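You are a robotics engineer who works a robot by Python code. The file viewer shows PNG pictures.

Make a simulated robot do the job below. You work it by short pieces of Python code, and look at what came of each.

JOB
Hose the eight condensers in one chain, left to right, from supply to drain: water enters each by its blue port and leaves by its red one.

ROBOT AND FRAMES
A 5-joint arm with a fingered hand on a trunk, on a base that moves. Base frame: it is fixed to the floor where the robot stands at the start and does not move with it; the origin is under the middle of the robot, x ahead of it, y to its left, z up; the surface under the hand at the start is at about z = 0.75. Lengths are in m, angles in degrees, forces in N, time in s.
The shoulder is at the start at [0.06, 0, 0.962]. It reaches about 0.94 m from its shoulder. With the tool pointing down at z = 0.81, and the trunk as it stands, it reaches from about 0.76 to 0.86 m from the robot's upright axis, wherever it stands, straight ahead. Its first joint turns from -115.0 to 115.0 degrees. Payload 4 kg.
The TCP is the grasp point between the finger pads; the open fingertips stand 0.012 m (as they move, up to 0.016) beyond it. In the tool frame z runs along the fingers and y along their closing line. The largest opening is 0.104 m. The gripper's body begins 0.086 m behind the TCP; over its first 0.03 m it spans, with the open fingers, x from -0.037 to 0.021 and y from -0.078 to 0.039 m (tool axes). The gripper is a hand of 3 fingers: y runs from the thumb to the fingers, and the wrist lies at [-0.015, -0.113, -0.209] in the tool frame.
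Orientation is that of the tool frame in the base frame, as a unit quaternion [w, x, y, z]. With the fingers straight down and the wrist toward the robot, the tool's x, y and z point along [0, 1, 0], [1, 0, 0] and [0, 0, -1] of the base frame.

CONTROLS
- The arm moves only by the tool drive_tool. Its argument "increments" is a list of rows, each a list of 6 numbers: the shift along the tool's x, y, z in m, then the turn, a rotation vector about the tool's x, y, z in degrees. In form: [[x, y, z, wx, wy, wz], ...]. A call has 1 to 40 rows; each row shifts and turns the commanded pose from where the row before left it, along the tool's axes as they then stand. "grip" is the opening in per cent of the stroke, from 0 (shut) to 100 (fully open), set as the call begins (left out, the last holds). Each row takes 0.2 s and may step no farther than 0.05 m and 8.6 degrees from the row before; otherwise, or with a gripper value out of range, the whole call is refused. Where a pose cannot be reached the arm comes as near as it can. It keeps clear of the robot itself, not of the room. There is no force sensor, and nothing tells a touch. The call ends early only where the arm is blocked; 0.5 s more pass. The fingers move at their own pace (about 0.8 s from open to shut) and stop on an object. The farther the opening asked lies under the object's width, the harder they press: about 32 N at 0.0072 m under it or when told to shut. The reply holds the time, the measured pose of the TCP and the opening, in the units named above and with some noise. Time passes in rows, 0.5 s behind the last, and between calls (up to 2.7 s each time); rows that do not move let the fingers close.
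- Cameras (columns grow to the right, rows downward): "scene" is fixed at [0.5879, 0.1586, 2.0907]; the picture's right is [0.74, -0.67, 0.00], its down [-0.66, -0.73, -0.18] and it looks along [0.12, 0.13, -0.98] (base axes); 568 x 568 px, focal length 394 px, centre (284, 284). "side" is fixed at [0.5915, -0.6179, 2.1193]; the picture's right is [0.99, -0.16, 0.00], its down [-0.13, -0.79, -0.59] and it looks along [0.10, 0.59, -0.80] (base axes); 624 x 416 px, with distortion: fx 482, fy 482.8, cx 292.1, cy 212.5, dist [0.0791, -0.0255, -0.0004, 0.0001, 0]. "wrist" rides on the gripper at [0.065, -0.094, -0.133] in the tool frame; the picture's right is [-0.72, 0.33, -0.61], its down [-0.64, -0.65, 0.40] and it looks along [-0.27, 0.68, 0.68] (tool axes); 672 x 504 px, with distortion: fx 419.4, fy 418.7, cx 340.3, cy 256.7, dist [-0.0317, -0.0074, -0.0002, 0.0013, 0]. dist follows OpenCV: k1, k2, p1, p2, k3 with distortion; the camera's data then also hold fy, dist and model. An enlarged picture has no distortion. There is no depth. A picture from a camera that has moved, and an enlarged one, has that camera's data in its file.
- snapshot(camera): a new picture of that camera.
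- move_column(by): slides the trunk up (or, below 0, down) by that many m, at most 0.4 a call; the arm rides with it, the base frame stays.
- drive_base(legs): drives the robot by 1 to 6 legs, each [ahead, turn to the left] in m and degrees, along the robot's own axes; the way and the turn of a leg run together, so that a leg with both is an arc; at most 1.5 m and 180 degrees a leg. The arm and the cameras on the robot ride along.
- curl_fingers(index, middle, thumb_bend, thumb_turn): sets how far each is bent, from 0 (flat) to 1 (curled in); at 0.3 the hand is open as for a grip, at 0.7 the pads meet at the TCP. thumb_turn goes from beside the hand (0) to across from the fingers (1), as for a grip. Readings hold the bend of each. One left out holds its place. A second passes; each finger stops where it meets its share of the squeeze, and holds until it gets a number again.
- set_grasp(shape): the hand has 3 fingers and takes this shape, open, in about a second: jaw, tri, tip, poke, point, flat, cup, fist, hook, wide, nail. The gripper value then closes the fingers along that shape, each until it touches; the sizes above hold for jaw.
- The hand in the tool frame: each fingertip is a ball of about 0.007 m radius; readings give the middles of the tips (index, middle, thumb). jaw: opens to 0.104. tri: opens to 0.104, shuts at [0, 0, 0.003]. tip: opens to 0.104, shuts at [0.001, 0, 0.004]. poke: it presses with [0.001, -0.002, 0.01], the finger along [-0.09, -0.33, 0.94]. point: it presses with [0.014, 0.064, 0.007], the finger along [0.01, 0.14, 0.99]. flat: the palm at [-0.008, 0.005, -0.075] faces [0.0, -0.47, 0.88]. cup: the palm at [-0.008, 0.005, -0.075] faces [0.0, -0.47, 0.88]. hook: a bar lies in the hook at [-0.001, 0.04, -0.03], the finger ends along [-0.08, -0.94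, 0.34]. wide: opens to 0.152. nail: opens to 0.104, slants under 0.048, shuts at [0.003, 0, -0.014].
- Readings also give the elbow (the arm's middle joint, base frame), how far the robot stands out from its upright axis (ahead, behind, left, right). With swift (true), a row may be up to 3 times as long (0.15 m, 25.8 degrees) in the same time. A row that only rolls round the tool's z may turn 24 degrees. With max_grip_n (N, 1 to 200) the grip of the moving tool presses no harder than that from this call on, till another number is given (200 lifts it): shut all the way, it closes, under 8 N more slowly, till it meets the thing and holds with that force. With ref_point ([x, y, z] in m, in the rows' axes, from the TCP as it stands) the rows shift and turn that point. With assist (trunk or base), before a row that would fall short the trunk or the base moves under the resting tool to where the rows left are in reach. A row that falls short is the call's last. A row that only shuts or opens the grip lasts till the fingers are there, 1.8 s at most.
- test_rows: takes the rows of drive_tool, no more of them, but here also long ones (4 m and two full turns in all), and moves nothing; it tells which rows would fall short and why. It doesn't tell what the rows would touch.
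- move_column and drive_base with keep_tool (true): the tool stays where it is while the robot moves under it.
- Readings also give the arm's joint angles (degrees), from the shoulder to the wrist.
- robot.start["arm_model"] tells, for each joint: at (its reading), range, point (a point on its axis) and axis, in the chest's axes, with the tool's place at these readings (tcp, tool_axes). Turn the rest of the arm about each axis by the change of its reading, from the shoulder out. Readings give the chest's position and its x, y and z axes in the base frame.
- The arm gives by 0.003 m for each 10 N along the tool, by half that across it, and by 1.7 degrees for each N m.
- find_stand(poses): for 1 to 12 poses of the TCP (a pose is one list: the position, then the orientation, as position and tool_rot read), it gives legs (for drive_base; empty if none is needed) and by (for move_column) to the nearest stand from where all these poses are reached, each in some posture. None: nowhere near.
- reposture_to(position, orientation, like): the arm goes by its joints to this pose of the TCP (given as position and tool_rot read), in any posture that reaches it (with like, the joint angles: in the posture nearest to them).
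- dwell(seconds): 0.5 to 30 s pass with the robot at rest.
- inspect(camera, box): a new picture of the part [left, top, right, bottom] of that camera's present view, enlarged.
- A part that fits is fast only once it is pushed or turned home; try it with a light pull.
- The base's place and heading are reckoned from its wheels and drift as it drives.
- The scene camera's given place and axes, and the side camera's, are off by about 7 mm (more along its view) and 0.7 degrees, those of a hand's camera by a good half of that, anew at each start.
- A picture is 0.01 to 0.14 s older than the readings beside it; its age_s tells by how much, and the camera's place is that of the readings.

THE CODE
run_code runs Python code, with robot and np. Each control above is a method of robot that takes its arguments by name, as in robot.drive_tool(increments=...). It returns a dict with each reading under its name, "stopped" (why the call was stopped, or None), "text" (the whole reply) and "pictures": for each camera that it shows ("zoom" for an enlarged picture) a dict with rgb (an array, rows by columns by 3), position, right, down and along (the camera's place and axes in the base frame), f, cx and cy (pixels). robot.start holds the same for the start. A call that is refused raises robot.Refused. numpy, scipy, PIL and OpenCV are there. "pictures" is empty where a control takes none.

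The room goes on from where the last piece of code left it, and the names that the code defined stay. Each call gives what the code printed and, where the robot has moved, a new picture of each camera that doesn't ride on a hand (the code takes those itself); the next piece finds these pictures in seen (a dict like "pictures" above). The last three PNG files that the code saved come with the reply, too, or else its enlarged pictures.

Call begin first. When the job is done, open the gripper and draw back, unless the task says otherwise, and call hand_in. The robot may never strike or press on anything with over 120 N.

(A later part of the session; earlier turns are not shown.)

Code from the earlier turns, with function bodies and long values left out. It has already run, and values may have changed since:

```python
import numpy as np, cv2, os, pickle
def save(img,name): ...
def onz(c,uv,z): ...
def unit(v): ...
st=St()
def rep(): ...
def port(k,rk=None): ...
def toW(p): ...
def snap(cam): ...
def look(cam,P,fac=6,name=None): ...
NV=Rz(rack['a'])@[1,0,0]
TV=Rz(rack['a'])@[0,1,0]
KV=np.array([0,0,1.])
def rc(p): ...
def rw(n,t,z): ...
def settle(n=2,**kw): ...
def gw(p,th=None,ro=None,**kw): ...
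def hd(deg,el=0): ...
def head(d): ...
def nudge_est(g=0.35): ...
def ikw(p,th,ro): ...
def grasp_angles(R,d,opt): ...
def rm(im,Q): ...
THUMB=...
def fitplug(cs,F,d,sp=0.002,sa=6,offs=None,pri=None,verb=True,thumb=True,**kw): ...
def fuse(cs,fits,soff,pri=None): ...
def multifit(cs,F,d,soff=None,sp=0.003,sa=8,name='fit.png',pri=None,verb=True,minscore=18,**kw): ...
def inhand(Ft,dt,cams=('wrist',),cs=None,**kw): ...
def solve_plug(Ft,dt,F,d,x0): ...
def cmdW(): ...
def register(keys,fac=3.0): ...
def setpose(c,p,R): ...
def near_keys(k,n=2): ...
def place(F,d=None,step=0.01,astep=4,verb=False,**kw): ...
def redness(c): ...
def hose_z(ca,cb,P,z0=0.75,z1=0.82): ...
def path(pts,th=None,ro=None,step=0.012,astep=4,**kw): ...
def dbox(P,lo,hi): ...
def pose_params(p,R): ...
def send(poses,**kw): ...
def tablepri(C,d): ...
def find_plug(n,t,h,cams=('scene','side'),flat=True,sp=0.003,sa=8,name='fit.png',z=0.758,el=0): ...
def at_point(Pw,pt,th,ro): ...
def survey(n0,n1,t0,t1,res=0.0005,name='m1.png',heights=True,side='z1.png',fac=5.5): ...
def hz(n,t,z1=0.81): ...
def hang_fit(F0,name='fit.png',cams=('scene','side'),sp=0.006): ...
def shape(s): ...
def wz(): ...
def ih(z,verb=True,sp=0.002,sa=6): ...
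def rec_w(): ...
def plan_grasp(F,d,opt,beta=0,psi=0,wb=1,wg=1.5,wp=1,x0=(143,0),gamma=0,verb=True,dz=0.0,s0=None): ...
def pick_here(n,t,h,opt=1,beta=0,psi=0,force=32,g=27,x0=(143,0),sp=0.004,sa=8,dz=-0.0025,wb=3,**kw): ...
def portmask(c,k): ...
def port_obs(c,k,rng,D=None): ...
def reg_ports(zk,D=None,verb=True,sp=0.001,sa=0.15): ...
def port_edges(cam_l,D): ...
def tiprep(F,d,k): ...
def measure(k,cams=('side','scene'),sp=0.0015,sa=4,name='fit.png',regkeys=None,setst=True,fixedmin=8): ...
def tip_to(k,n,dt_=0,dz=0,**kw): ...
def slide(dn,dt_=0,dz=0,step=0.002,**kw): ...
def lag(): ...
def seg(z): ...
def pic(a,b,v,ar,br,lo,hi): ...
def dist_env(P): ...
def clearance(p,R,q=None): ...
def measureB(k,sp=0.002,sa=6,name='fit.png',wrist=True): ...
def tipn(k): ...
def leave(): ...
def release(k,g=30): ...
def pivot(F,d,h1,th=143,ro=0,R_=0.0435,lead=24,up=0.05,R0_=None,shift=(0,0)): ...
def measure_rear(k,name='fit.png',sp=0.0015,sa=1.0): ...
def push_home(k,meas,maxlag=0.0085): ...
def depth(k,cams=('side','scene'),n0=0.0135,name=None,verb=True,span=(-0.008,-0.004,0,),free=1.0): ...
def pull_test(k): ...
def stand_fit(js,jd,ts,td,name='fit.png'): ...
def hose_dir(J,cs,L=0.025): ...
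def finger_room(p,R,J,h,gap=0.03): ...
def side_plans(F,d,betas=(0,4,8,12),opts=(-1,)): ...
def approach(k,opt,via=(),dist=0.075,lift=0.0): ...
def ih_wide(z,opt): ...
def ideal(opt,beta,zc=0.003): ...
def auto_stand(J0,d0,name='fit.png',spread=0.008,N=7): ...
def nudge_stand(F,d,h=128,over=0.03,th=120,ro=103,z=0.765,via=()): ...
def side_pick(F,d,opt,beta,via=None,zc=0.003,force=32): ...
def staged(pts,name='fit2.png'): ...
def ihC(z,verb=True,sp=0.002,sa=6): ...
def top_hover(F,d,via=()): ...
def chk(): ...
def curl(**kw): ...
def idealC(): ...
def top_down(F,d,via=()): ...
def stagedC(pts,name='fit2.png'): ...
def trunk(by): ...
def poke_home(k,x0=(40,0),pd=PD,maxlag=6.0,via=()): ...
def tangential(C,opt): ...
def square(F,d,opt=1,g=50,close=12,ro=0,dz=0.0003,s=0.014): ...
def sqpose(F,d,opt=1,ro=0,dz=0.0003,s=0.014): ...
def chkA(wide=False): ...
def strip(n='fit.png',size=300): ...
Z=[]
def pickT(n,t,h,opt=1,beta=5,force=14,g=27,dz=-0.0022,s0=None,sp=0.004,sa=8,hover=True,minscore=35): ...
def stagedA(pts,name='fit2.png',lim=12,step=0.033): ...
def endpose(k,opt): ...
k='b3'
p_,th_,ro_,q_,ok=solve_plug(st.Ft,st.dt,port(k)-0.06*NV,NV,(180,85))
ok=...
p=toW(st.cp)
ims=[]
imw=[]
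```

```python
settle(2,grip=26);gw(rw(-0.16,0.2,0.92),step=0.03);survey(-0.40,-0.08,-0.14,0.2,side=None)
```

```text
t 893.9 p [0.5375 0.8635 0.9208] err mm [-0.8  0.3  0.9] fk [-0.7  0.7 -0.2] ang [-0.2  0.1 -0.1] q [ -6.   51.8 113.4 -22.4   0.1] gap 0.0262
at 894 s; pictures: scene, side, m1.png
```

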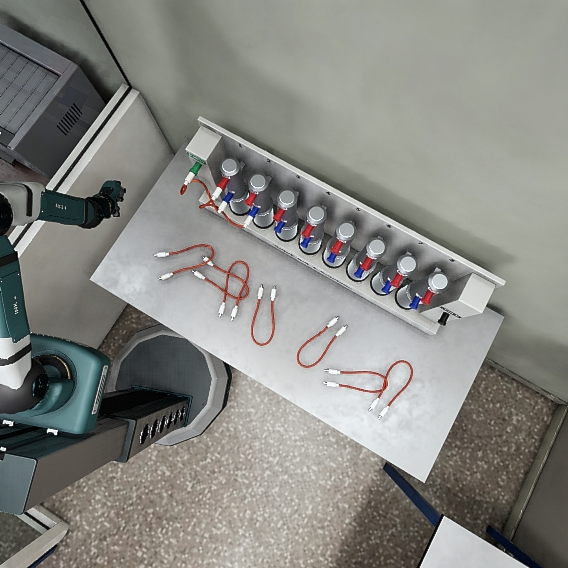

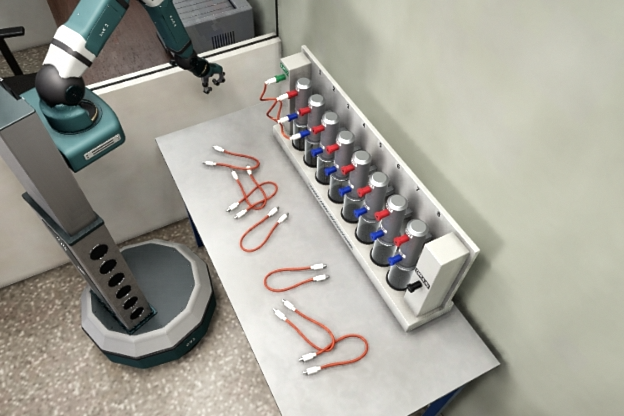

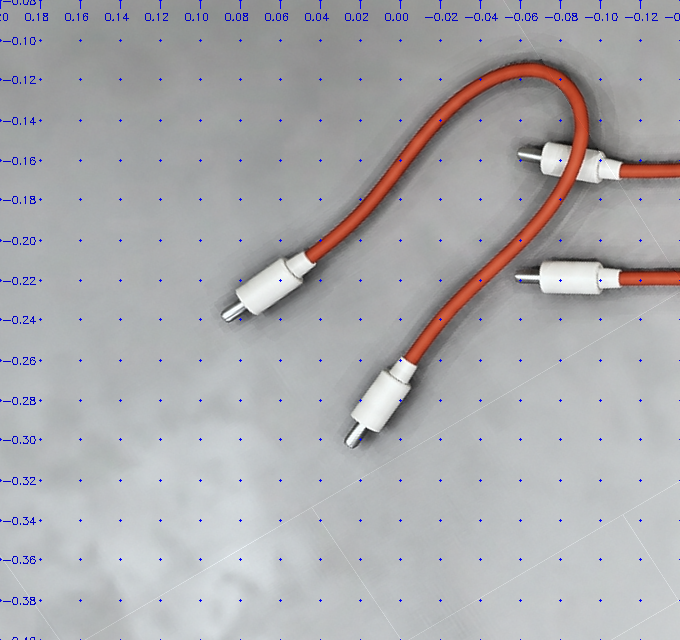

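```python
NB=np.array([0.0025,0,-0.0148]);SN=0.017
THUMB_J=THUMB.copy()
def setmask(on):
    global THUMB
    THUMB=THUMB_J if on else np.array([[5,5],[5.1,5],[5,5.1]])
def ihN(z,verb=True,sp=0.002,sa=6,wide=False):
    z['wmin']=75;p,R=z['tool'];best=None;opt=np.sign(st.dt[0])
    def pr(C,d):
        Ct=(C-(SN-0.012)*d-p)@R;return ((Ct[:,1])/0.003)**2+((Ct[:,2]+0.013)/0.004)**2
    for db,dp in ([(0,0),(12,0),(-12,0),(0,10),(0,-10)] if wide else [(0,0)]):
        dt=unit(st.dt+np.array([0,np.radians(dp),np.radians(db)]));Ft=st.Ft-SN*st.dt+SN*dt
        F,d=fitplug([z],p+R@Ft,R@dt,sp,sa,verb=False,thumb=False,pri=pr)
        if best is None or st.score>best[0]: best=(st.score,F,d)
    st.score,F,d=best;z['fit']=(F,d);Ft,dt=R.T@(F-p),R.T@d;C=Ft-SN*dt
    if verb: print('  t %.1f score %.0f C'%(z.get('t',0),st.score),(C*1e3).round(1),'beta %.1f psi %.1f'%(np.degrees(np.arcsin(dt[2])),np.degrees(np.arcsin(dt[1]))),'gap',st.gap,(st.tips[[0,2]]*1e3).round(1).tolist())
    return Ft,dt
def chkN(wide=False):
    z=rec_w();st.Ft,st.dt=ihN(z,wide=wide);Z.append(z)
def nailpose(C,ro):
    def f(th): return ikw(C,th,ro)[0][2,1]
    th=143
    for i in range(4): th-=f(th)/(f(th+1)-f(th))
    return at_point(C,NB,th,ro),th,ro
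def hoverN(n,t,h,g=26):
    shape('nail');C=rw(n,t,0.81)-SN*hd(h);R=ikw(C,143,0)[0];gw(C+0.008*R[:,1]-0.012*R[:,0],143,0,step=0.03,verb=False,grip=g);settle(1);nudge_est(0.3)
    setmask(False);F,d=find_plug(n,t,h,('wrist',),sp=0.004,sa=8);return F,d
Fa,da=hoverN(-0.231,0.077,126)
C=Fa-SN*da;C[2]=0.7585
p,th,ro=nailpose(C,-12);R=ikw(p,th,ro)[0];print(th,np.round(grasp_angles(R,da,1),1),p[2])
gw(p+[0,0,0.02],th,ro,step=0.012,verb=False);gw(p+[0,0,0.004],step=0.006,verb=False);print(lag())
for i in range(5):
    slide(0,0,-0.0015);print(round(toW(st.cp)[2]-p[2],4),lag(),(st.tips[[0,2]]*1e3).round(1).tolist())
    if lag()[0][2]>2.2: break
look('wrist',C,2.5,'w.png');look('side',C,14,'z1.png')
```

```text
wrist score 119 off 0.0 mm depth -0.4 mm, in-view angle 0.0
plug [-0.2306  0.0745  0.758 ] (np.float64(125.2), np.float64(-0.1))
142.397943898264 [ -7.    0.  -12.6] 0.7441372692339551
(array([ 1. , -0. ,  1.2]), array([-0. , -0. ,  0.2]))
0.0025 (array([-0.1, -0.1,  1.5]), array([-0. , -0. ,  0.2])) [[2.3, 20.9, -12.8], [2.4, -21.3, -15.1]]
0.001 (array([0.2, 0.3, 1.8]), array([-0., -0.,  0.])) [[2.3, 20.9, -12.8], [2.4, -21.3, -15.1]]
-0.0005 (array([0.2, 1.8, 2. ]), array([-0., -0.,  0.])) [[2.3, 20.9, -12.8], [2.4, -21.3, -15.1]]
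-0.002 (array([-0.1,  0.7,  2. ]), array([-0., -0.,  0.])) [[1.9, 21.3, -13.9], [2.4, -21.3, -15.1]]
Traceback (most recent call last):
  File "code57", line 3, in slide
    return gw(toW(st.cp)+dn*NV+dt_*TV+dz*KV,step=step,verb=False,**kw)
  File "code16", line 24, in gw
    def gw(p,th=None,ro=None,**kw): return goto(toO(p),th,ro,**kw)
                                           ~~~~^^^^^^^^^^^^^^^^^^^
  File "code6", line 37, in goto
    ok=send(plan(st.cp,st.cth,st.cro,p,th,ro,step,astep),**kw)
  File "code35", line 42, in send
    if worst[0]<st.margin and worst[0]<c0-0.0005: raise ValueError(f'too close {worst}')
                                                  ^^^^^^^^^^^^^^^^^^^^^^^^^^^^^^^^^^^^^^
ValueError: too close (0.0028, 'hand[6, -32, -14]', 'table')
at 900 s; pictures: scene, side, fit.png
```

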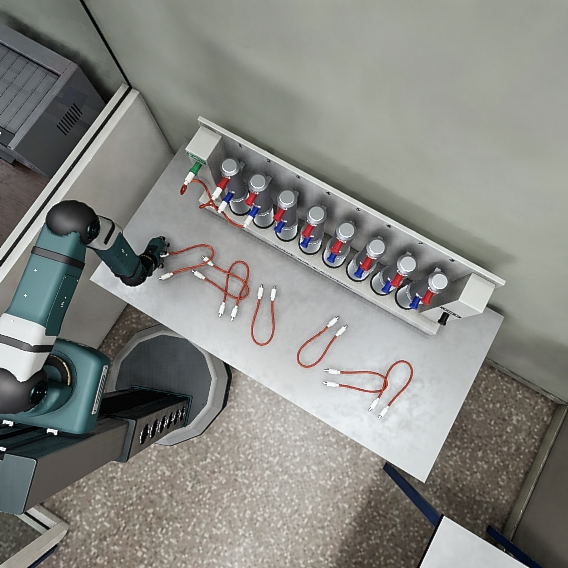

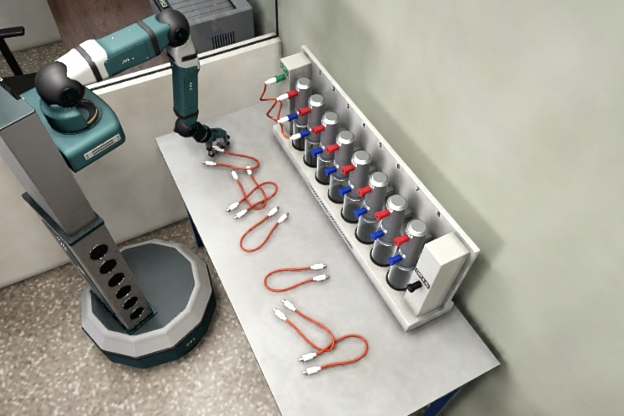

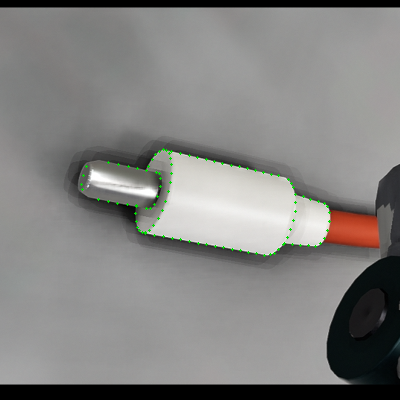

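```python
m0=st.margin;st.margin=-0.005
for i in range(4):
    slide(0,0,-0.0012);print(round(toW(st.cp)[2]-p[2],4),lag(),(st.tips[[0,2]]*1e3).round(1).tolist())
    if lag()[0][2]>3.0: break
st.margin=m0
Z.clear();pc,Rc_=cmdW();st.dt=Rc_.T@da;st.Ft=NB+SN*st.dt;chkN()
settle(3,grip=0,max_grip_n=7);print(lag());chkN(True)
slide(0,0,0.016,step=0.006);chkN()
settle(2,grip=0,max_grip_n=15);chkN()
settle(20);chkN();strip();look('side',toW(st.cp)+[0,0,0.015],14,'z1.png')
```

```text
-0.0032 (array([ 0.3, -0.3,  2.5]), array([-0. , -0. ,  0.2])) [[1.9, 21.3, -13.9], [2.4, -21.3, -15.1]]
-0.0044 (array([ 0.5, -0.3,  3.2]), array([-0.1,  0. ,  0.2])) [[2.0, 20.3, -14.1], [2.4, -21.3, -15.1]]
  t 901.0 score 107 C [  2.7  -0.6 -15.2] beta -6.0 psi -11.8 gap 0.0267 [[2.0, 20.3, -14.1], [2.4, -21.3, -15.1]]
(array([1.5, 0.8, 3.1]), array([-0.1,  0. ,  0.2]))
  t 902.1 score 94 C [  2.7  -1.4 -15.8] beta -5.6 psi -9.5 gap 0.0145 [[2.6, 10.6, -14.8], [2.2, -16.7, -14.7]]
  t 903.4 score 94 C [  2.3  -0.9 -14.7] beta -8.0 psi -8.7 gap 0.012 [[2.4, 11.9, -14.0], [2.2, -15.0, -14.9]]
  t 904.4 score 95 C [  2.5  -0.8 -14.5] beta -8.0 psi -9.0 gap 0.0109 [[3.8, 12.1, -14.1], [2.2, -15.0, -14.9]]
  t 908.5 score 98 C [  3.   -1.2 -15.1] beta -8.9 psi -8.2 gap 0.0109 [[3.8, 12.1, -14.1], [3.0, -13.6, -15.4]]
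at 909 s; pictures: scene, side, fit.png, z1.png
```

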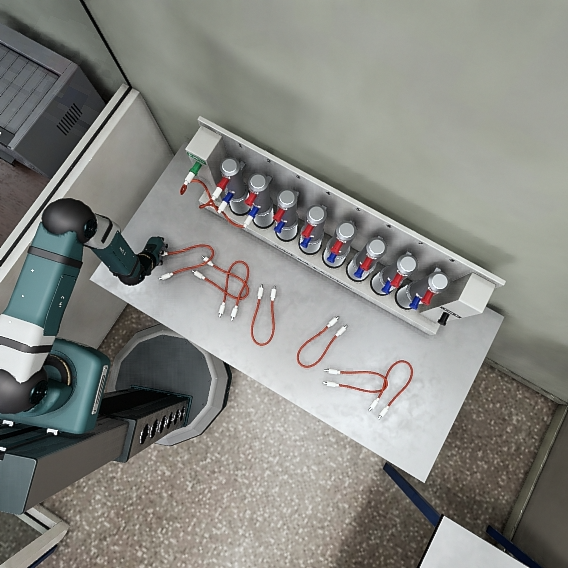

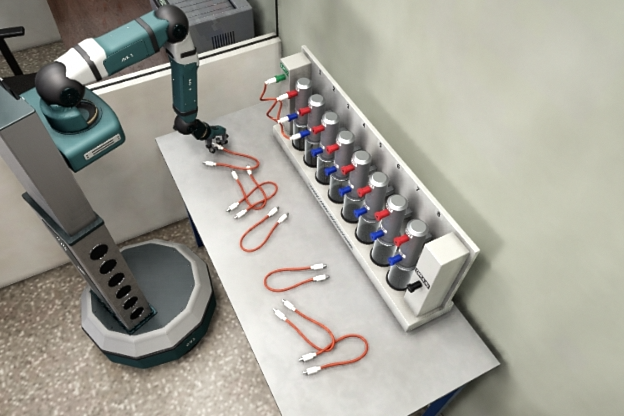

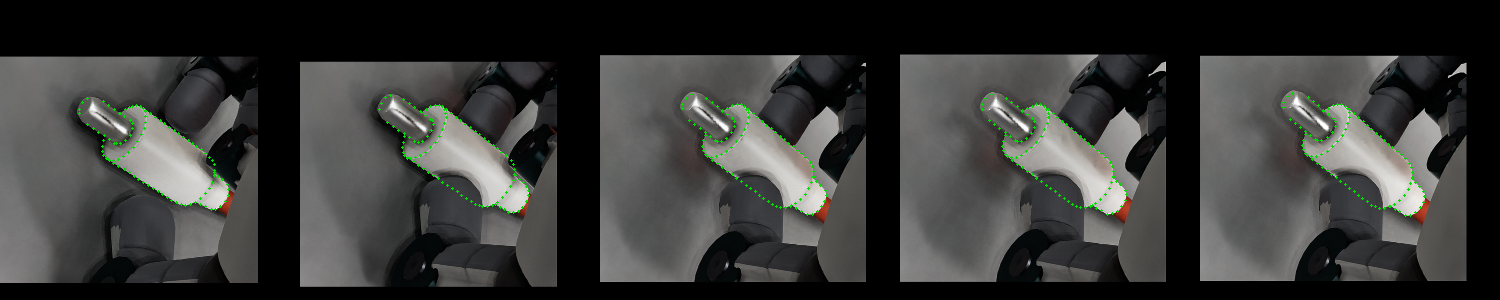

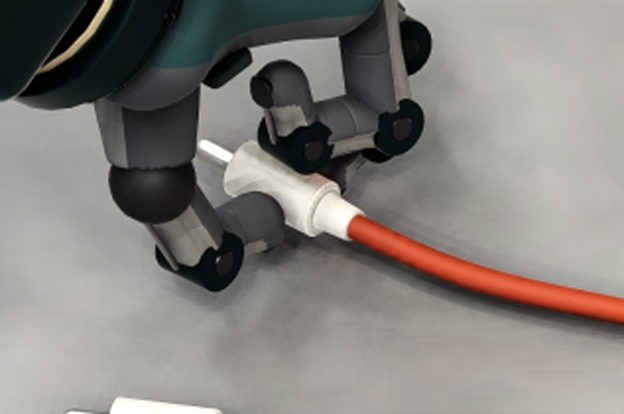

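```python
Z.clear();p0=toW(st.cp)
for dz,w in ((0.07,0),(0.14,0),(0.14,15),(0.14,15)):
    gw(p0+[0,0,dz]+0.02*NV,step=0.02,verb=False)
    if w: settle(w)
    chkN();C=st.Ft-SN*st.dt
    if st.score<40 or abs(C[2]+0.015)>0.005 or st.dt[2]<-0.4: print('slipping');gw(p0,step=0.03);break
strip();look('side',toW(st.cp)-[0,0,0.05],5,'z1.png')
```

```text
t 909.7 score 71 C [  2.8  -1.  -14.7] beta -14.3 psi -6.6 gap 0.0109 [[3.8, 12.1, -14.1], [3.0, -13.6, -15.4]]
  t 912.1 score 69 C [  2.7  -2.1 -15. ] beta -31.7 psi -2.4 gap 0.0089 [[3.4, 9.9, -13.9], [3.0, -13.6, -15.4]]
slipping
t 914.4 p [0.5248 0.7088 0.7562] err mm [0.9 0.1 0.6] fk [-0.6  0.2  1.7] ang [0.1 0.  0. ] q [  7.   76.9 113.9 -48.5 -12. ] gap 0.0085
at 915 s; pictures: scene, side, fit.png, z1.png
```

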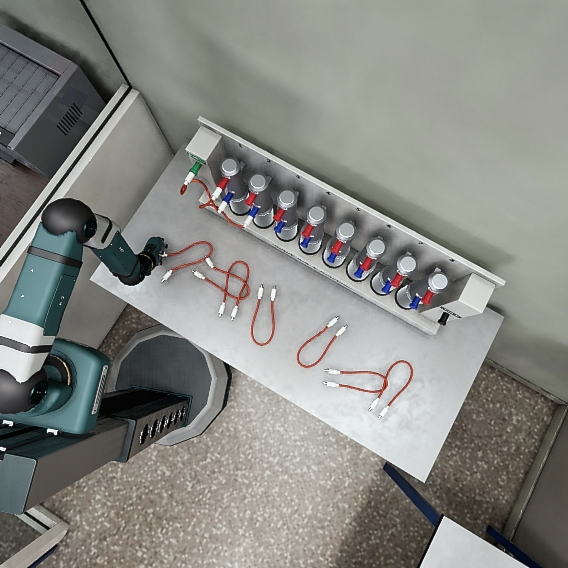

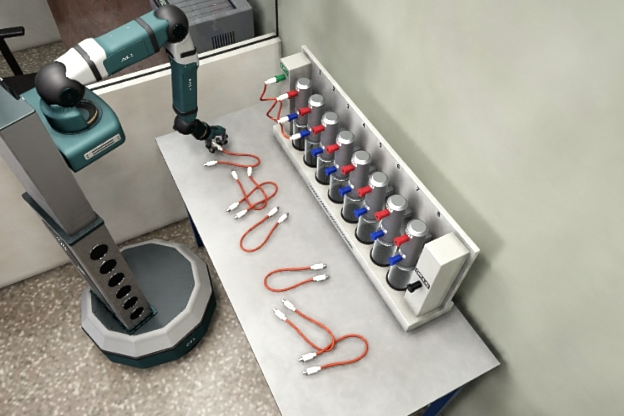

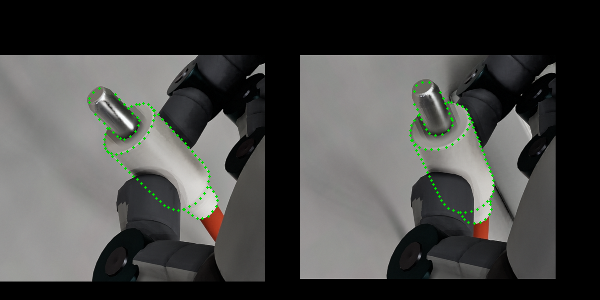

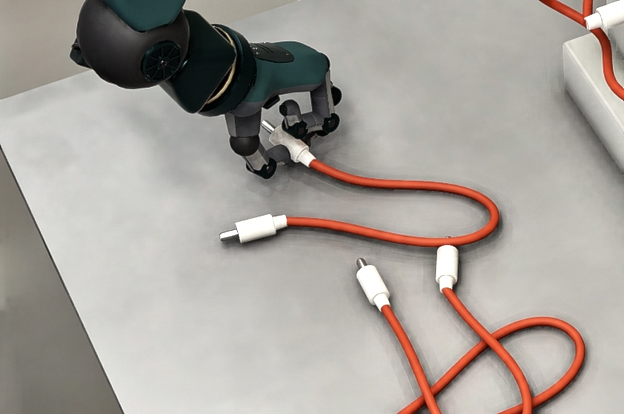

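```python
Z.clear();chkN()
p=at_point(rw(-0.325,0.125,0.772),NB,143,0);path([(p,143,0)],step=0.012);chkN(True)
slide(0,0,-0.007,step=0.004);settle(2,grip=26);slide(0,0,0.09,step=0.015)
setmask(True);shape('jaw');settle(2,grip=30,max_grip_n=25)
curl(index=0.55,middle=0.66,thumb_bend=0.60);ims=[]
for m in (0.70,0.74,0.78,0.82,0.86,0.90):
    curl(middle=m);ims.append(cv2.resize(look('side',toW(st.cp)+[0,0,0.02],14)['rgb'],(468,312)))
save(np.vstack([np.hstack(ims[:3]),np.hstack(ims[3:])]),'z1.png')
c=snap('wrist');save(c['rgb'],'w.png')
```

```text
t 914.4 score 93 C [  2.7  -2.  -15.5] beta -17.5 psi -4.2 gap 0.0085 [[3.4, 9.9, -15.0], [4.0, -13.4, -15.1]]
  t 921.5 score 98 C [  2.6  -1.7 -15.4] beta -14.3 psi -4.1 gap 0.0093 [[2.6, 11.3, -13.9], [2.1, -13.8, -14.9]]
   curl {'index': 0.55, 'middle': 0.66, 'thumb_bend': 0.6} [0.55, 0.65, 0.6, 1.0] [[5.8, 26.7, 3.6], [-10.9, 13.1, 4.1], [0.0, -20.8, 3.4]] gap 0.0333 None
   curl {'middle': 0.7} [0.55, 0.7, 0.6, 1.0] [[5.8, 26.7, 3.6], [-10.5, 7.0, 4.3], [0.0, -20.8, 3.4]] gap 0.0334 None
   curl {'middle': 0.74} [0.55, 0.74, 0.6, 1.0] [[5.8, 26.7, 3.6], [-10.0, -1.0, -4.6], [0.0, -20.8, 3.4]] gap 0.0331 None
   curl {'middle': 0.78} [0.55, 0.78, 0.6, 1.0] [[5.8, 26.7, 3.6], [-10.0, -7.3, -11.5], [0.0, -20.8, 3.4]] gap 0.0331 None
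   curl {'middle': 0.82} [0.55, 0.82, 0.6, 1.0] [[5.8, 26.7, 3.6], [-10.8, -11.4, -21.1], [0.0, -20.8, 3.4]] gap 0.0335 None
   curl {'middle': 0.86} [0.55, 0.86, 0.6, 1.0] [[5.8, 26.7, 3.6], [-10.3, -13.8, -29.8], [0.0, -20.8, 3.4]] gap 0.0335 None
   curl {'middle': 0.9} [0.55, 0.9, 0.6, 1.0] [[5.8, 26.7, 3.6], [-9.7, -13.7, -39.4], [0.0, -20.8, 3.4]] gap 0.0335 None
at 934 s; pictures: scene, side, z1.png, w.png
```

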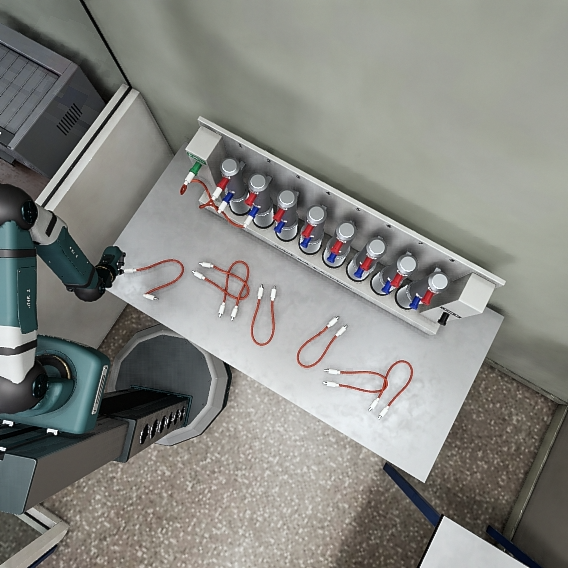

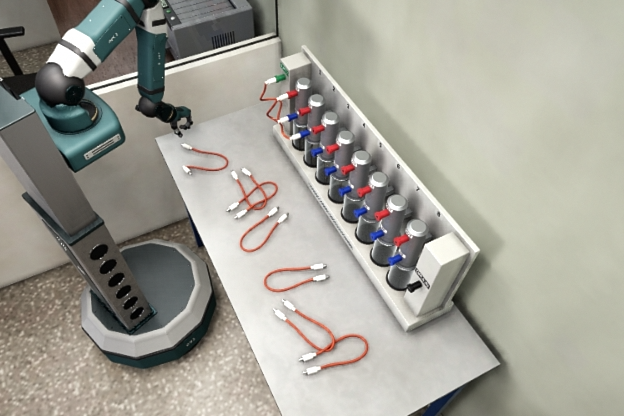

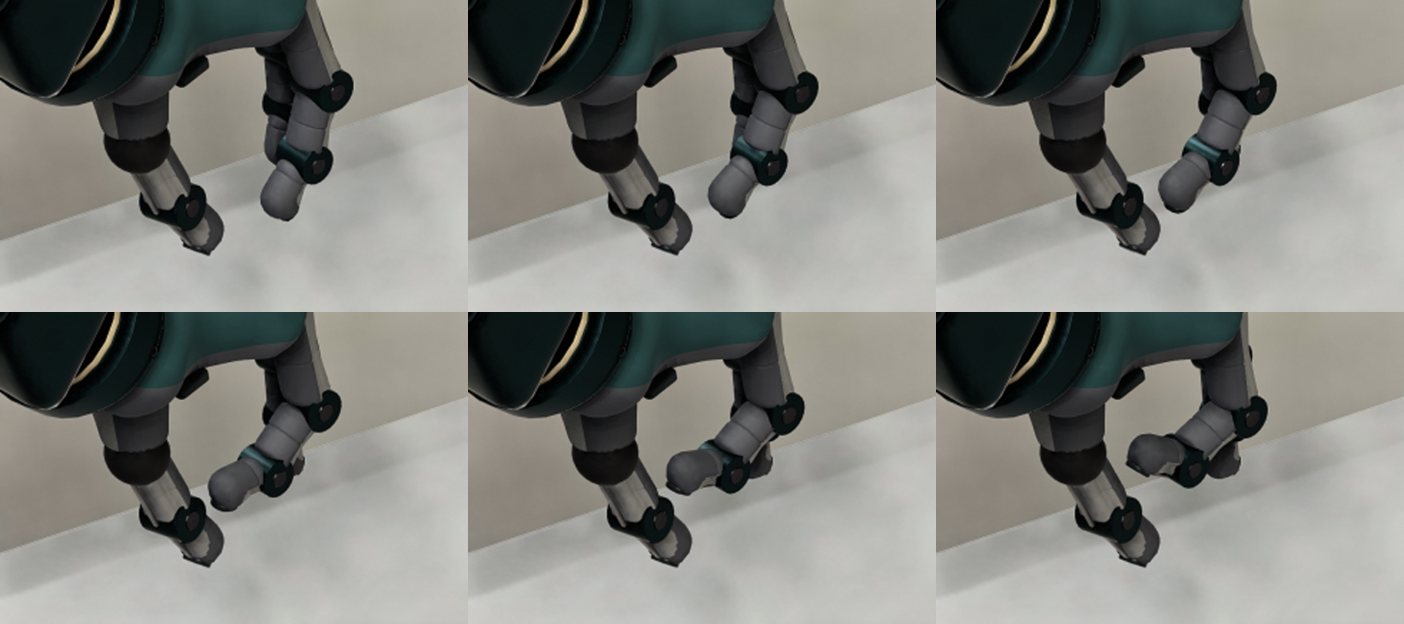

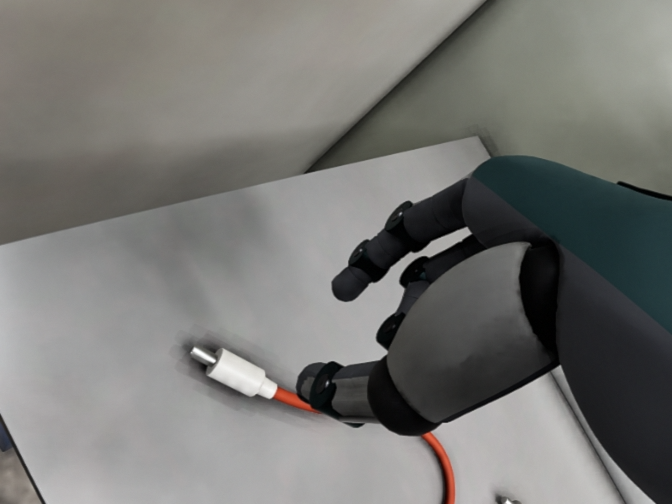

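```python
c=snap('wrist');A=onz(c,(195,352),0.758);B=onz(c,(274,391),0.758);d_=unit(A-B);F_=B+0.0375*d_;n_,t_,_=rc(F_)
Fa,da=find_plug(n_,t_,head(d_)[0],('wrist',),sp=0.003,sa=6)
def nailpose(C,ro):
    def f(th): return ikw(C,th,ro)[0][2,1]
    th=143 if abs(ro)<90 else 217
    for i in range(6): th-=f(th)/(f(th+1)-f(th))
    return at_point(C,NB,th,ro),th,ro
SN=0.019;C=Fa-SN*da
for ro in (-171,-160,171,160):
    p,th,ro=nailpose(C,ro);R,q,ok=ikw(p,th,ro);print(ro,round(th),np.round(grasp_angles(R,da,-1),1),q[[0,1,3,5]].round(),ok,clearance(p+[0,0,0.01],R,q),rc(p+R@[-0.015,-0.113,-0.209]))
for b in (0,10,20,30):
    dt=np.array([-np.cos(np.radians(b)),0,np.sin(np.radians(b))]);Ft=NB+SN*dt
    for kk in ('b3',):
        pe,te,re,qe,ok2=solve_plug(Ft,dt,port(kk)+0.002*NV,NV,(170,-95));print(b,round(te),round(re),qe[[0,1,3,5]].round(),ok2,clearance(pe,ikw(pe,te,re)[0],qe))
```

```text
wrist score 111 off 0.0 mm depth -0.1 mm, in-view angle 0.0
plug [-0.3357  0.14    0.758 ] (np.float64(125.1), np.float64(-0.1))
-171 217 [-5.3 -0.   9.6] [-13.  83.  82.  52.] True (0.0152, 'hand[-8, -30, -14]', 'table') [-0.2383  0.2055  0.9497]
-160 219 [-11.7   0.   17.9] [-13.  85.  79.  55.] True (0.014, 'hand[-8, -30, -14]', 'table') [-0.2347  0.2144  0.944 ]
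171 217 [ 5.5 -0.  -3.5] [-11.  83.  84.  51.] True (0.0159, 'hand[6, -32, -14]', 'table') [-0.2358  0.1941  0.953 ]
160 219 [ 12.2  -0.  -11.5] [-10.  83.  83.  53.] True (0.0155, 'hand[6, -32, -14]', 'table') [-0.229   0.1892  0.9515]
0 180 -108 [38. 77. 44. 59.] True (-0.001, 'hand[-36, -58, -106]', 'r3')
10 172 -114 [38. 69. 61. 42.] True (0.001, 'hand[-28, -56, -98]', 'r3')
20 163 -121 [38. 64. 73. 27.] True (0.0132, 'hand[-8, -18, -24]', 'b3')
30 155 -129 [38. 61. 82. 12.] True (0.0119, 'hand[-10, 40, -82]', 'b2')
at 934 s; pictures: fit.png
```

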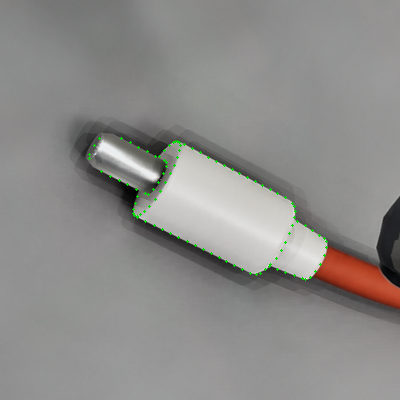

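```python
def hoverN(F,d,ro,via=(),g=26,up=0.045):
    C=F-SN*d;C[2]=0.7585;p,th,ro=nailpose(C,ro);R=ikw(p,th,ro)[0]
    shape('nail');path(list(via)+[(p+[0,0,up]+0.008*R[:,1]-0.008*R[:,0],th,ro)],step=0.025,astep=7,grip=g);settle(1);nudge_est(0.3)
    setmask(False);n_,t_,_=rc(F);F,d=find_plug(n_,t_,head(d)[0],('wrist',),sp=0.003,sa=6);return F,d
def pinchN(F,d,ro,force=15):
    C=F-SN*d;C[2]=0.7585;p,th,ro=nailpose(C,ro);R=ikw(p,th,ro)[0];print('angles',np.round(grasp_angles(R,d,-1),1))
    m0=st.margin;st.margin=-0.005
    try:
        gw(p+[0,0,0.02],th,ro,step=0.012,verb=False);gw(p+[0,0,0.005],step=0.006,verb=False);l0=lag()[0][2]
        if l0>3: raise ValueError('landed on something')
        gw(p+[0,0,0.001-l0*1e-3],step=0.003,verb=False)
        for i in range(4):
            slide(0,0,-0.0012);l=lag()[0][2];print(' %.1f'%(l-l0),end='')
            if l-l0>1.2: break
    finally: st.margin=m0
    Z.clear();pc,Rc_=cmdW();st.dt=Rc_.T@d;st.Ft=NB+SN*st.dt;chkN()
    C=st.Ft-SN*st.dt
    if st.score<30 or abs(C[0]-0.0025)>0.004 or abs(C[2]+0.015)>0.003: strip();raise ValueError('not placed')
    settle(3,grip=0,max_grip_n=7);slide(0,0,0.018,step=0.006);settle(2,grip=0,max_grip_n=force);chkN(True)
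Fa,da=hoverN(Fa,da,-171,via=[(rw(-0.3,0.12,0.9),170,-20),(rw(-0.3,0.12,0.9),190,-150)]);print(st.scores)
pinchN(Fa,da,-171)
for m in (0.86,0.83,0.81,0.79):
    curl(middle=m);chkN(True)
    if st.dt[2]>0.25: break
strip();look('side',toW(st.cp)+[0,0,0.015],14,'z1.png');c=snap('wrist');save(c['rgb'],'w.png')
```

```text
wrist score 78 off 0.1 mm depth -0.4 mm, in-view angle 0.0
plug [-0.3354  0.1401  0.7581] (np.float64(125.1), np.float64(0.2))
[78.04356372292617]
angles [-5.6 -0.   9.6]
 0.8 0.4 1.5  t 946.7 score 81 C [  3.3  -0.  -14.8] beta -7.6 psi 7.8 gap 0.0274 [[2.9, 21.2, -14.0], [1.9, -22.7, -15.4]]
  t 950.0 score 61 C [  3.6  -0.8 -14.3] beta -10.9 psi 5.0 gap 0.0101 [[4.0, 10.9, -13.4], [3.6, -13.7, -14.7]]
   curl {'middle': 0.86} [0.74, 0.96, 0.5, 1.0] [[4.0, 10.9, -13.4], [-8.3, -5.1, -51.7], [3.6, -13.7, -14.7]] gap 0.0108 None
  t 950.9 score 60 C [  3.5  -1.1 -14.6] beta -8.2 psi 8.2 gap 0.0108 [[4.0, 10.9, -13.4], [3.6, -13.7, -14.7]]
   curl {'middle': 0.83} [0.74, 0.91, 0.5, 1.0] [[4.2, 10.3, -13.2], [-8.7, -6.7, -43.1], [3.6, -13.7, -14.7]] gap 0.0107 None
  t 951.8 score 59 C [  3.2  -0.8 -12.8] beta 2.2 psi 6.0 gap 0.0107 [[4.2, 10.3, -13.2], [3.6, -13.7, -14.7]]
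   curl {'middle': 0.81} [0.74, 0.84, 0.5, 1.0] [[4.1, 10.6, -14.2], [-9.4, -6.8, -29.7], [3.6, -13.7, -14.7]] gap 0.0099 None
  t 953.4 score 50 C [  3.8  -1.8 -12.4] beta 13.6 psi -1.7 gap 0.0099 [[4.1, 10.6, -14.2], [3.6, -13.7, -14.7]]
   curl {'middle': 0.79} [0.77, 0.79, 1.0, 1.0] [[5.3, 5.5, -16.1], [-8.9, -10.7, -13.2], [2.3, -10.4, -15.8]] gap 0.0022 None
  t 956.0 score 12 C [  1.5  -0.2 -15.1] beta 13.1 psi 12.0 gap 0.0022 [[5.3, 5.5, -16.1], [2.3, -10.4, -15.8]]
at 956 s; pictures: scene, side, fit.png, z1.png, w.png
```

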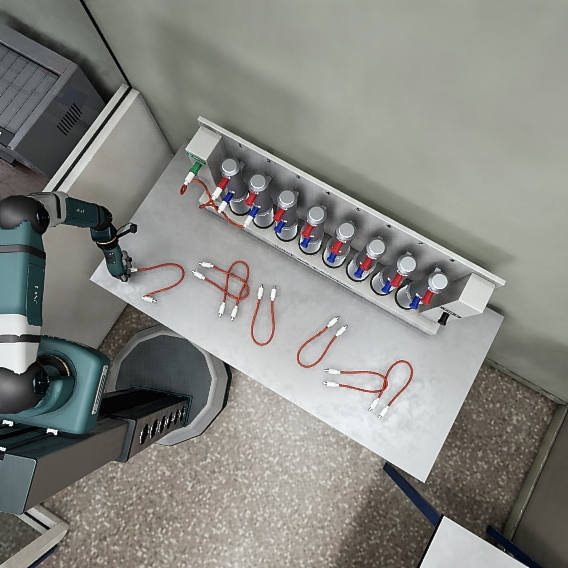

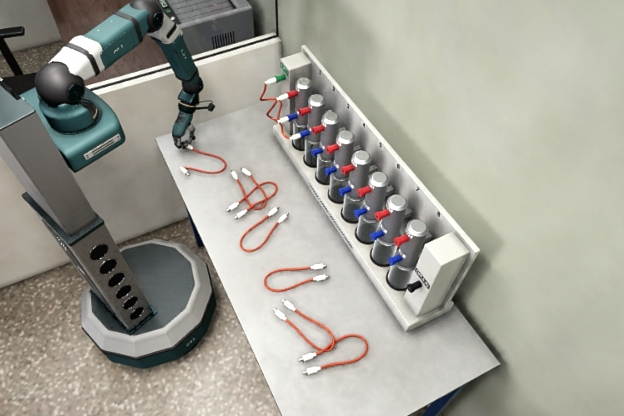

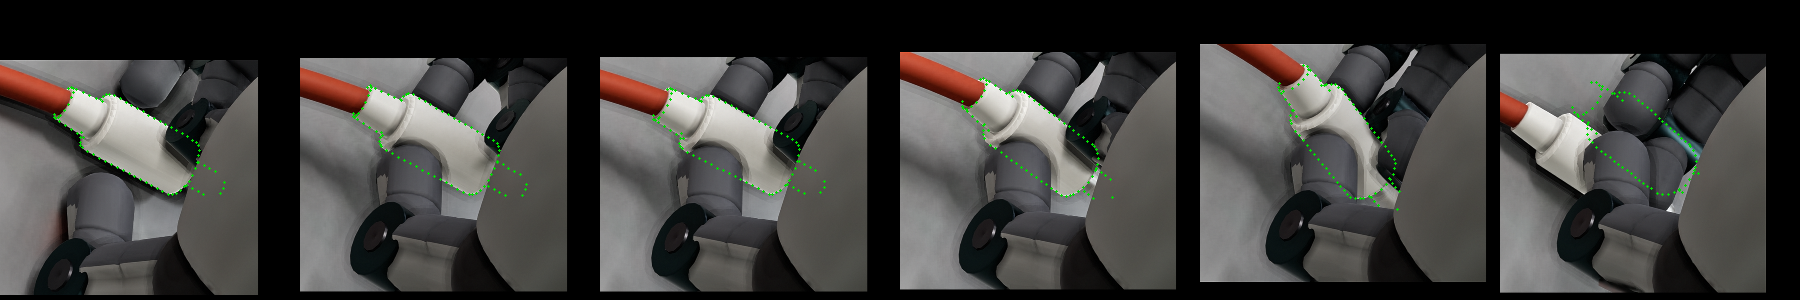

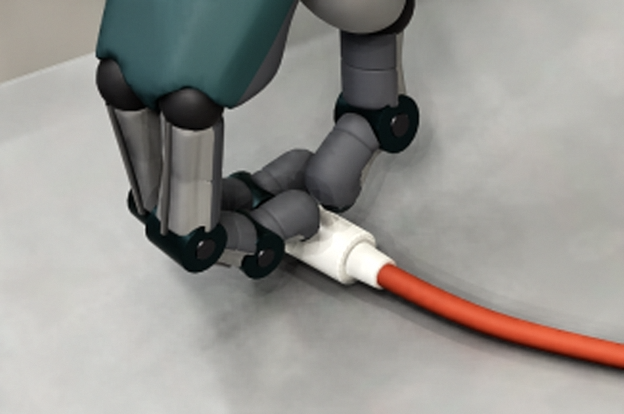

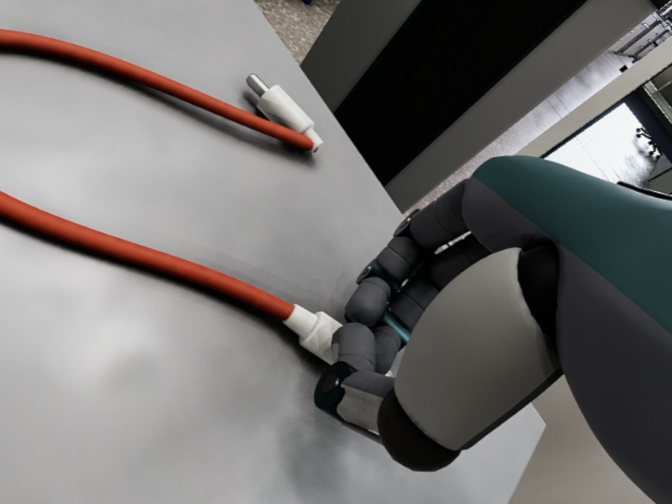

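```python
slide(0,0,0.035,step=0.01);shape('nail');settle(2,grip=26)
c=snap('wrist');save(c['rgb'],'w.png')
n_,t_,_=rc(Fa);Fa,da=find_plug(n_,t_,head(da)[0],('wrist',),sp=0.006,sa=10)
if st.scores[0]>50:
    Fa,da=hoverN(Fa,da,-171)
    pinchN(Fa,da,-171)
    curl(middle=0.87);chkN(True)
    for i in range(3):
        settle(3);chkN(True);print(st.r['bend'],(st.tips[1]*1e3).round(1))
    strip();look('side',toW(st.cp)+[0,0,0.015],14,'z1.png')
```

```text
wrist score 68 off 0.3 mm depth -1.6 mm, in-view angle 0.0
plug [-0.3293  0.1394  0.7583] (np.float64(118.6), np.float64(0.2))
  wrist score 82 off 0.0 mm depth -0.2 mm, in-view angle 0.0
plug [-0.3287  0.1396  0.7581] (np.float64(118.6), np.float64(0.2))
angles [-5.6 -0.   3.7]
 0.2 0.9 1.7  t 966.5 score 80 C [  3.4   1.1 -15.2] beta -7.6 psi 1.6 gap 0.0268 [[2.5, 20.6, -14.2], [2.4, -21.0, -14.7]]
  t 969.5 score 62 C [  3.3  -0.9 -14.5] beta -10.2 psi 2.2 gap 0.009 [[4.1, 10.7, -13.5], [2.7, -13.7, -14.9]]
   curl {'middle': 0.87} [0.74, 0.96, 0.5, 1.0] [[4.1, 10.7, -13.5], [-9.9, -4.6, -51.9], [2.7, -13.7, -14.9]] gap 0.0093 None
  t 970.4 score 59 C [  3.3  -1.1 -14.6] beta -10.4 psi 1.9 gap 0.0093 [[4.1, 10.7, -13.5], [2.7, -13.7, -14.9]]
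  t 971.1 score 57 C [  3.3  -1.  -14.5] beta -10.6 psi 1.8 gap 0.0093 [[4.1, 10.7, -13.5], [2.7, -13.7, -14.9]]
[0.74, 0.96, 0.5, 1.0] [-10.1  -4.6 -51.7]
  t 971.8 score 58 C [  3.3  -0.9 -14.5] beta -10.4 psi 1.9 gap 0.0093 [[4.1, 10.7, -13.5], [2.7, -13.7, -14.9]]
[0.74, 0.96, 0.5, 1.0] [-10.1  -4.6 -51.7]
  t 972.5 score 58 C [  3.2  -0.9 -14.5] beta -10.6 psi 1.7 gap 0.0093 [[4.1, 10.7, -13.5], [2.7, -13.7, -14.9]]
[0.74, 0.96, 0.5, 1.0] [-10.1  -4.6 -51.7]
at 973 s; pictures: scene, side, w.png, fit.png, z1.png
```

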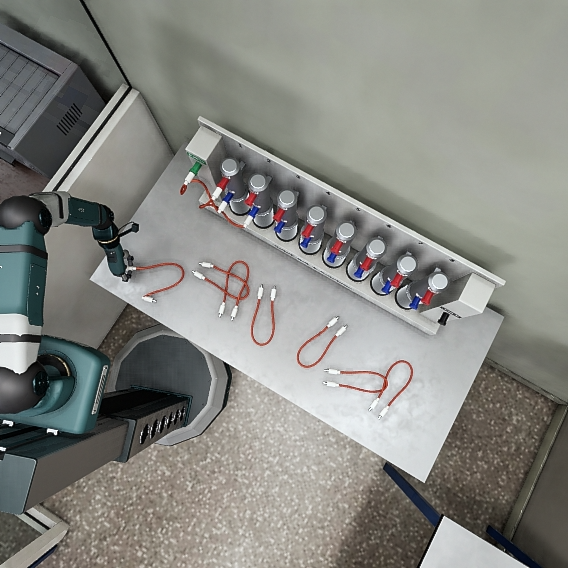

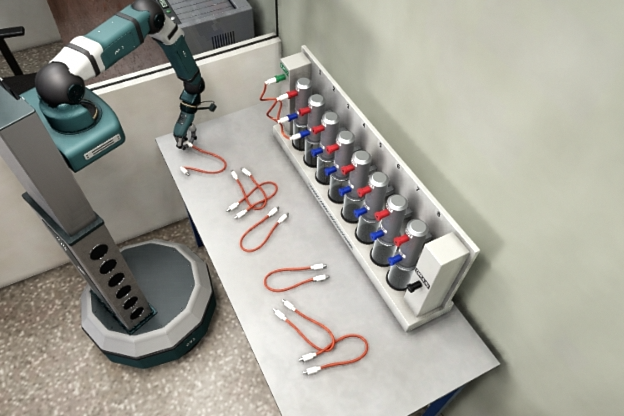

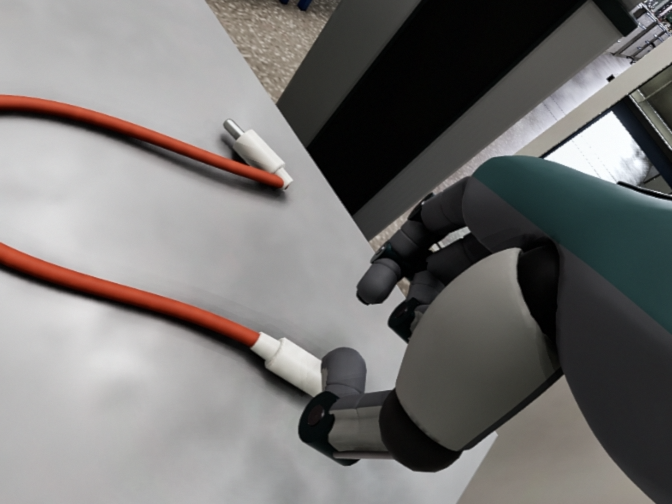

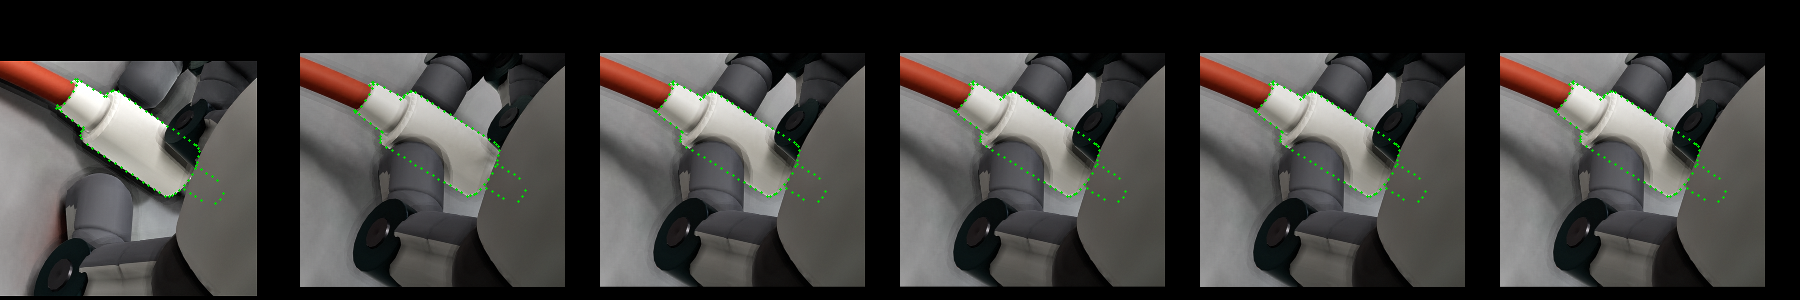

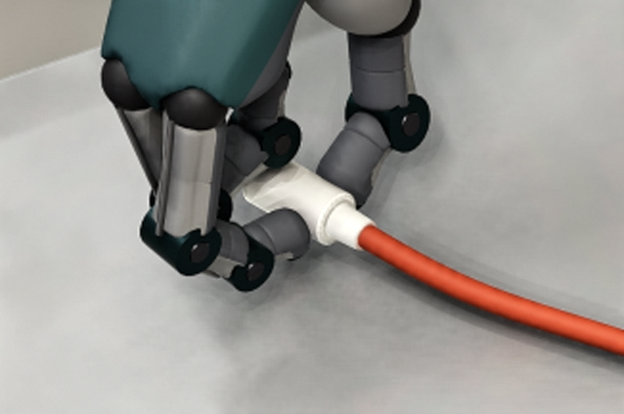

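```python
Z.clear()
for m in (0.84,0.83,0.823,0.817):
    curl(middle=m);chkN(True)
    if st.dt[2]>0.2: break
settle(4);chkN();strip();look('side',toW(st.cp)+[0,0,0.015],14,'z1.png')
```

```text
curl {'middle': 0.84} [0.74, 0.93, 0.5, 1.0] [[4.2, 11.0, -13.4], [-9.5, -8.4, -44.6], [2.7, -13.7, -14.9]] gap 0.0094 None
  t 973.4 score 58 C [  3.2  -0.8 -14. ] beta -4.8 psi 1.7 gap 0.0094 [[4.2, 11.0, -13.4], [2.7, -13.7, -14.9]]
   curl {'middle': 0.83} [0.74, 0.85, 0.5, 1.0] [[4.2, 11.0, -13.4], [-9.9, -4.5, -30.4], [2.7, -13.7, -14.9]] gap 0.0092 None
  t 977.2 score 55 C [  3.2  -0.8 -12. ] beta 10.6 psi -1.5 gap 0.0092 [[4.2, 11.0, -13.4], [2.7, -13.7, -14.9]]
   curl {'middle': 0.823} [0.74, 0.83, 0.5, 1.0] [[3.1, 10.9, -12.6], [-11.1, -4.8, -26.0], [2.7, -13.7, -14.9]] gap 0.01 None
  t 978.2 score 56 C [  3.4  -0.3 -11.4] beta 15.3 psi -2.1 gap 0.01 [[3.1, 10.9, -12.6], [2.7, -13.7, -14.9]]
  t 980.0 score 56 C [  3.6  -0.5 -11.7] beta 16.4 psi -1.5 gap 0.0101 [[3.1, 10.9, -12.6], [2.7, -13.7, -14.9]]
at 980 s; pictures: scene, side, fit.png, z1.png
```

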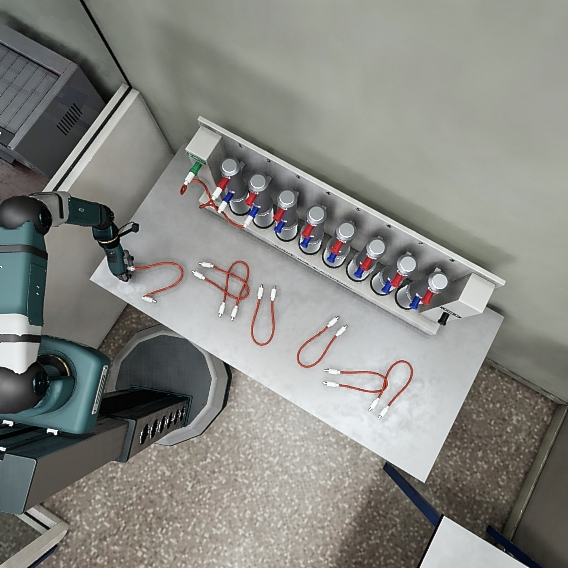

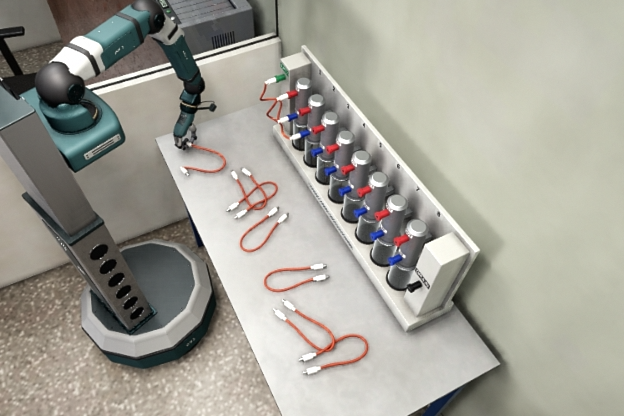

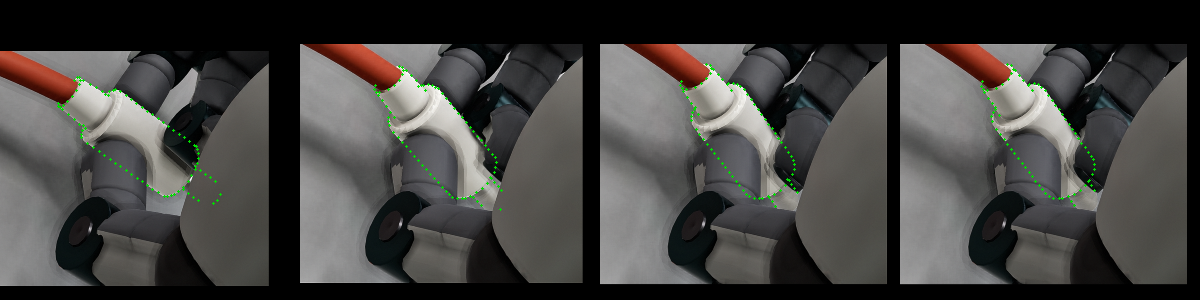

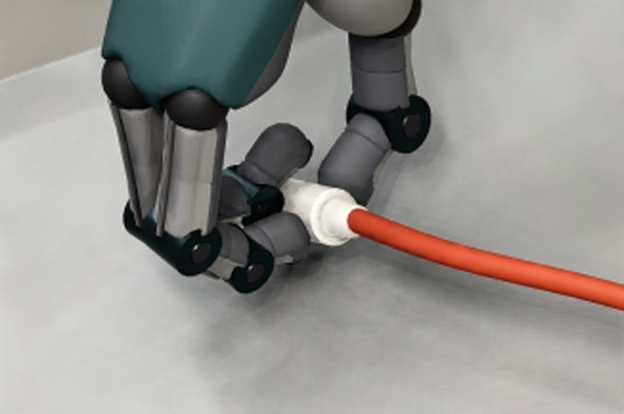

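```python
Z.clear();p0=toW(st.cp)
for dz,w in ((0.03,5),(0.08,0),(0.14,0),(0.14,10),(0.14,15)):
    gw(p0+[0,0,dz]+dz*0.4*NV-dz*0.2*TV,step=0.02,verb=False)
    if w: settle(w)
    chkN();C=st.Ft-SN*st.dt
    if st.score<30 or C[2]>-0.0092 or st.gap<0.007: print('slipping');gw(p0,step=0.035);break
strip();look('side',toW(st.cp)-[0,0,0.04],6,'z1.png')
```

```text
t 982.8 score 43 C [  3.3  -0.1 -11.3] beta 17.1 psi -1.3 gap 0.0101 [[3.1, 10.9, -12.6], [2.7, -13.7, -14.9]]
  t 983.9 score 44 C [  3.1   0.3 -10.8] beta 15.9 psi -2.3 gap 0.0101 [[3.1, 10.9, -12.6], [2.7, -13.7, -14.9]]
  t 986.2 score 45 C [  3.1   0.2 -10.8] beta 15.7 psi -2.2 gap 0.01 [[3.1, 10.9, -12.6], [2.7, -13.7, -14.9]]
  t 990.0 score 43 C [  3.    0.4 -10.6] beta 15.9 psi -2.4 gap 0.01 [[3.1, 10.9, -12.6], [2.7, -13.7, -14.9]]
  t 993.4 score 44 C [  3.1   0.3 -10.8] beta 16.0 psi -2.2 gap 0.01 [[3.1, 10.9, -12.6], [2.7, -13.7, -14.9]]
at 993 s; pictures: scene, side, fit.png, z1.png
```

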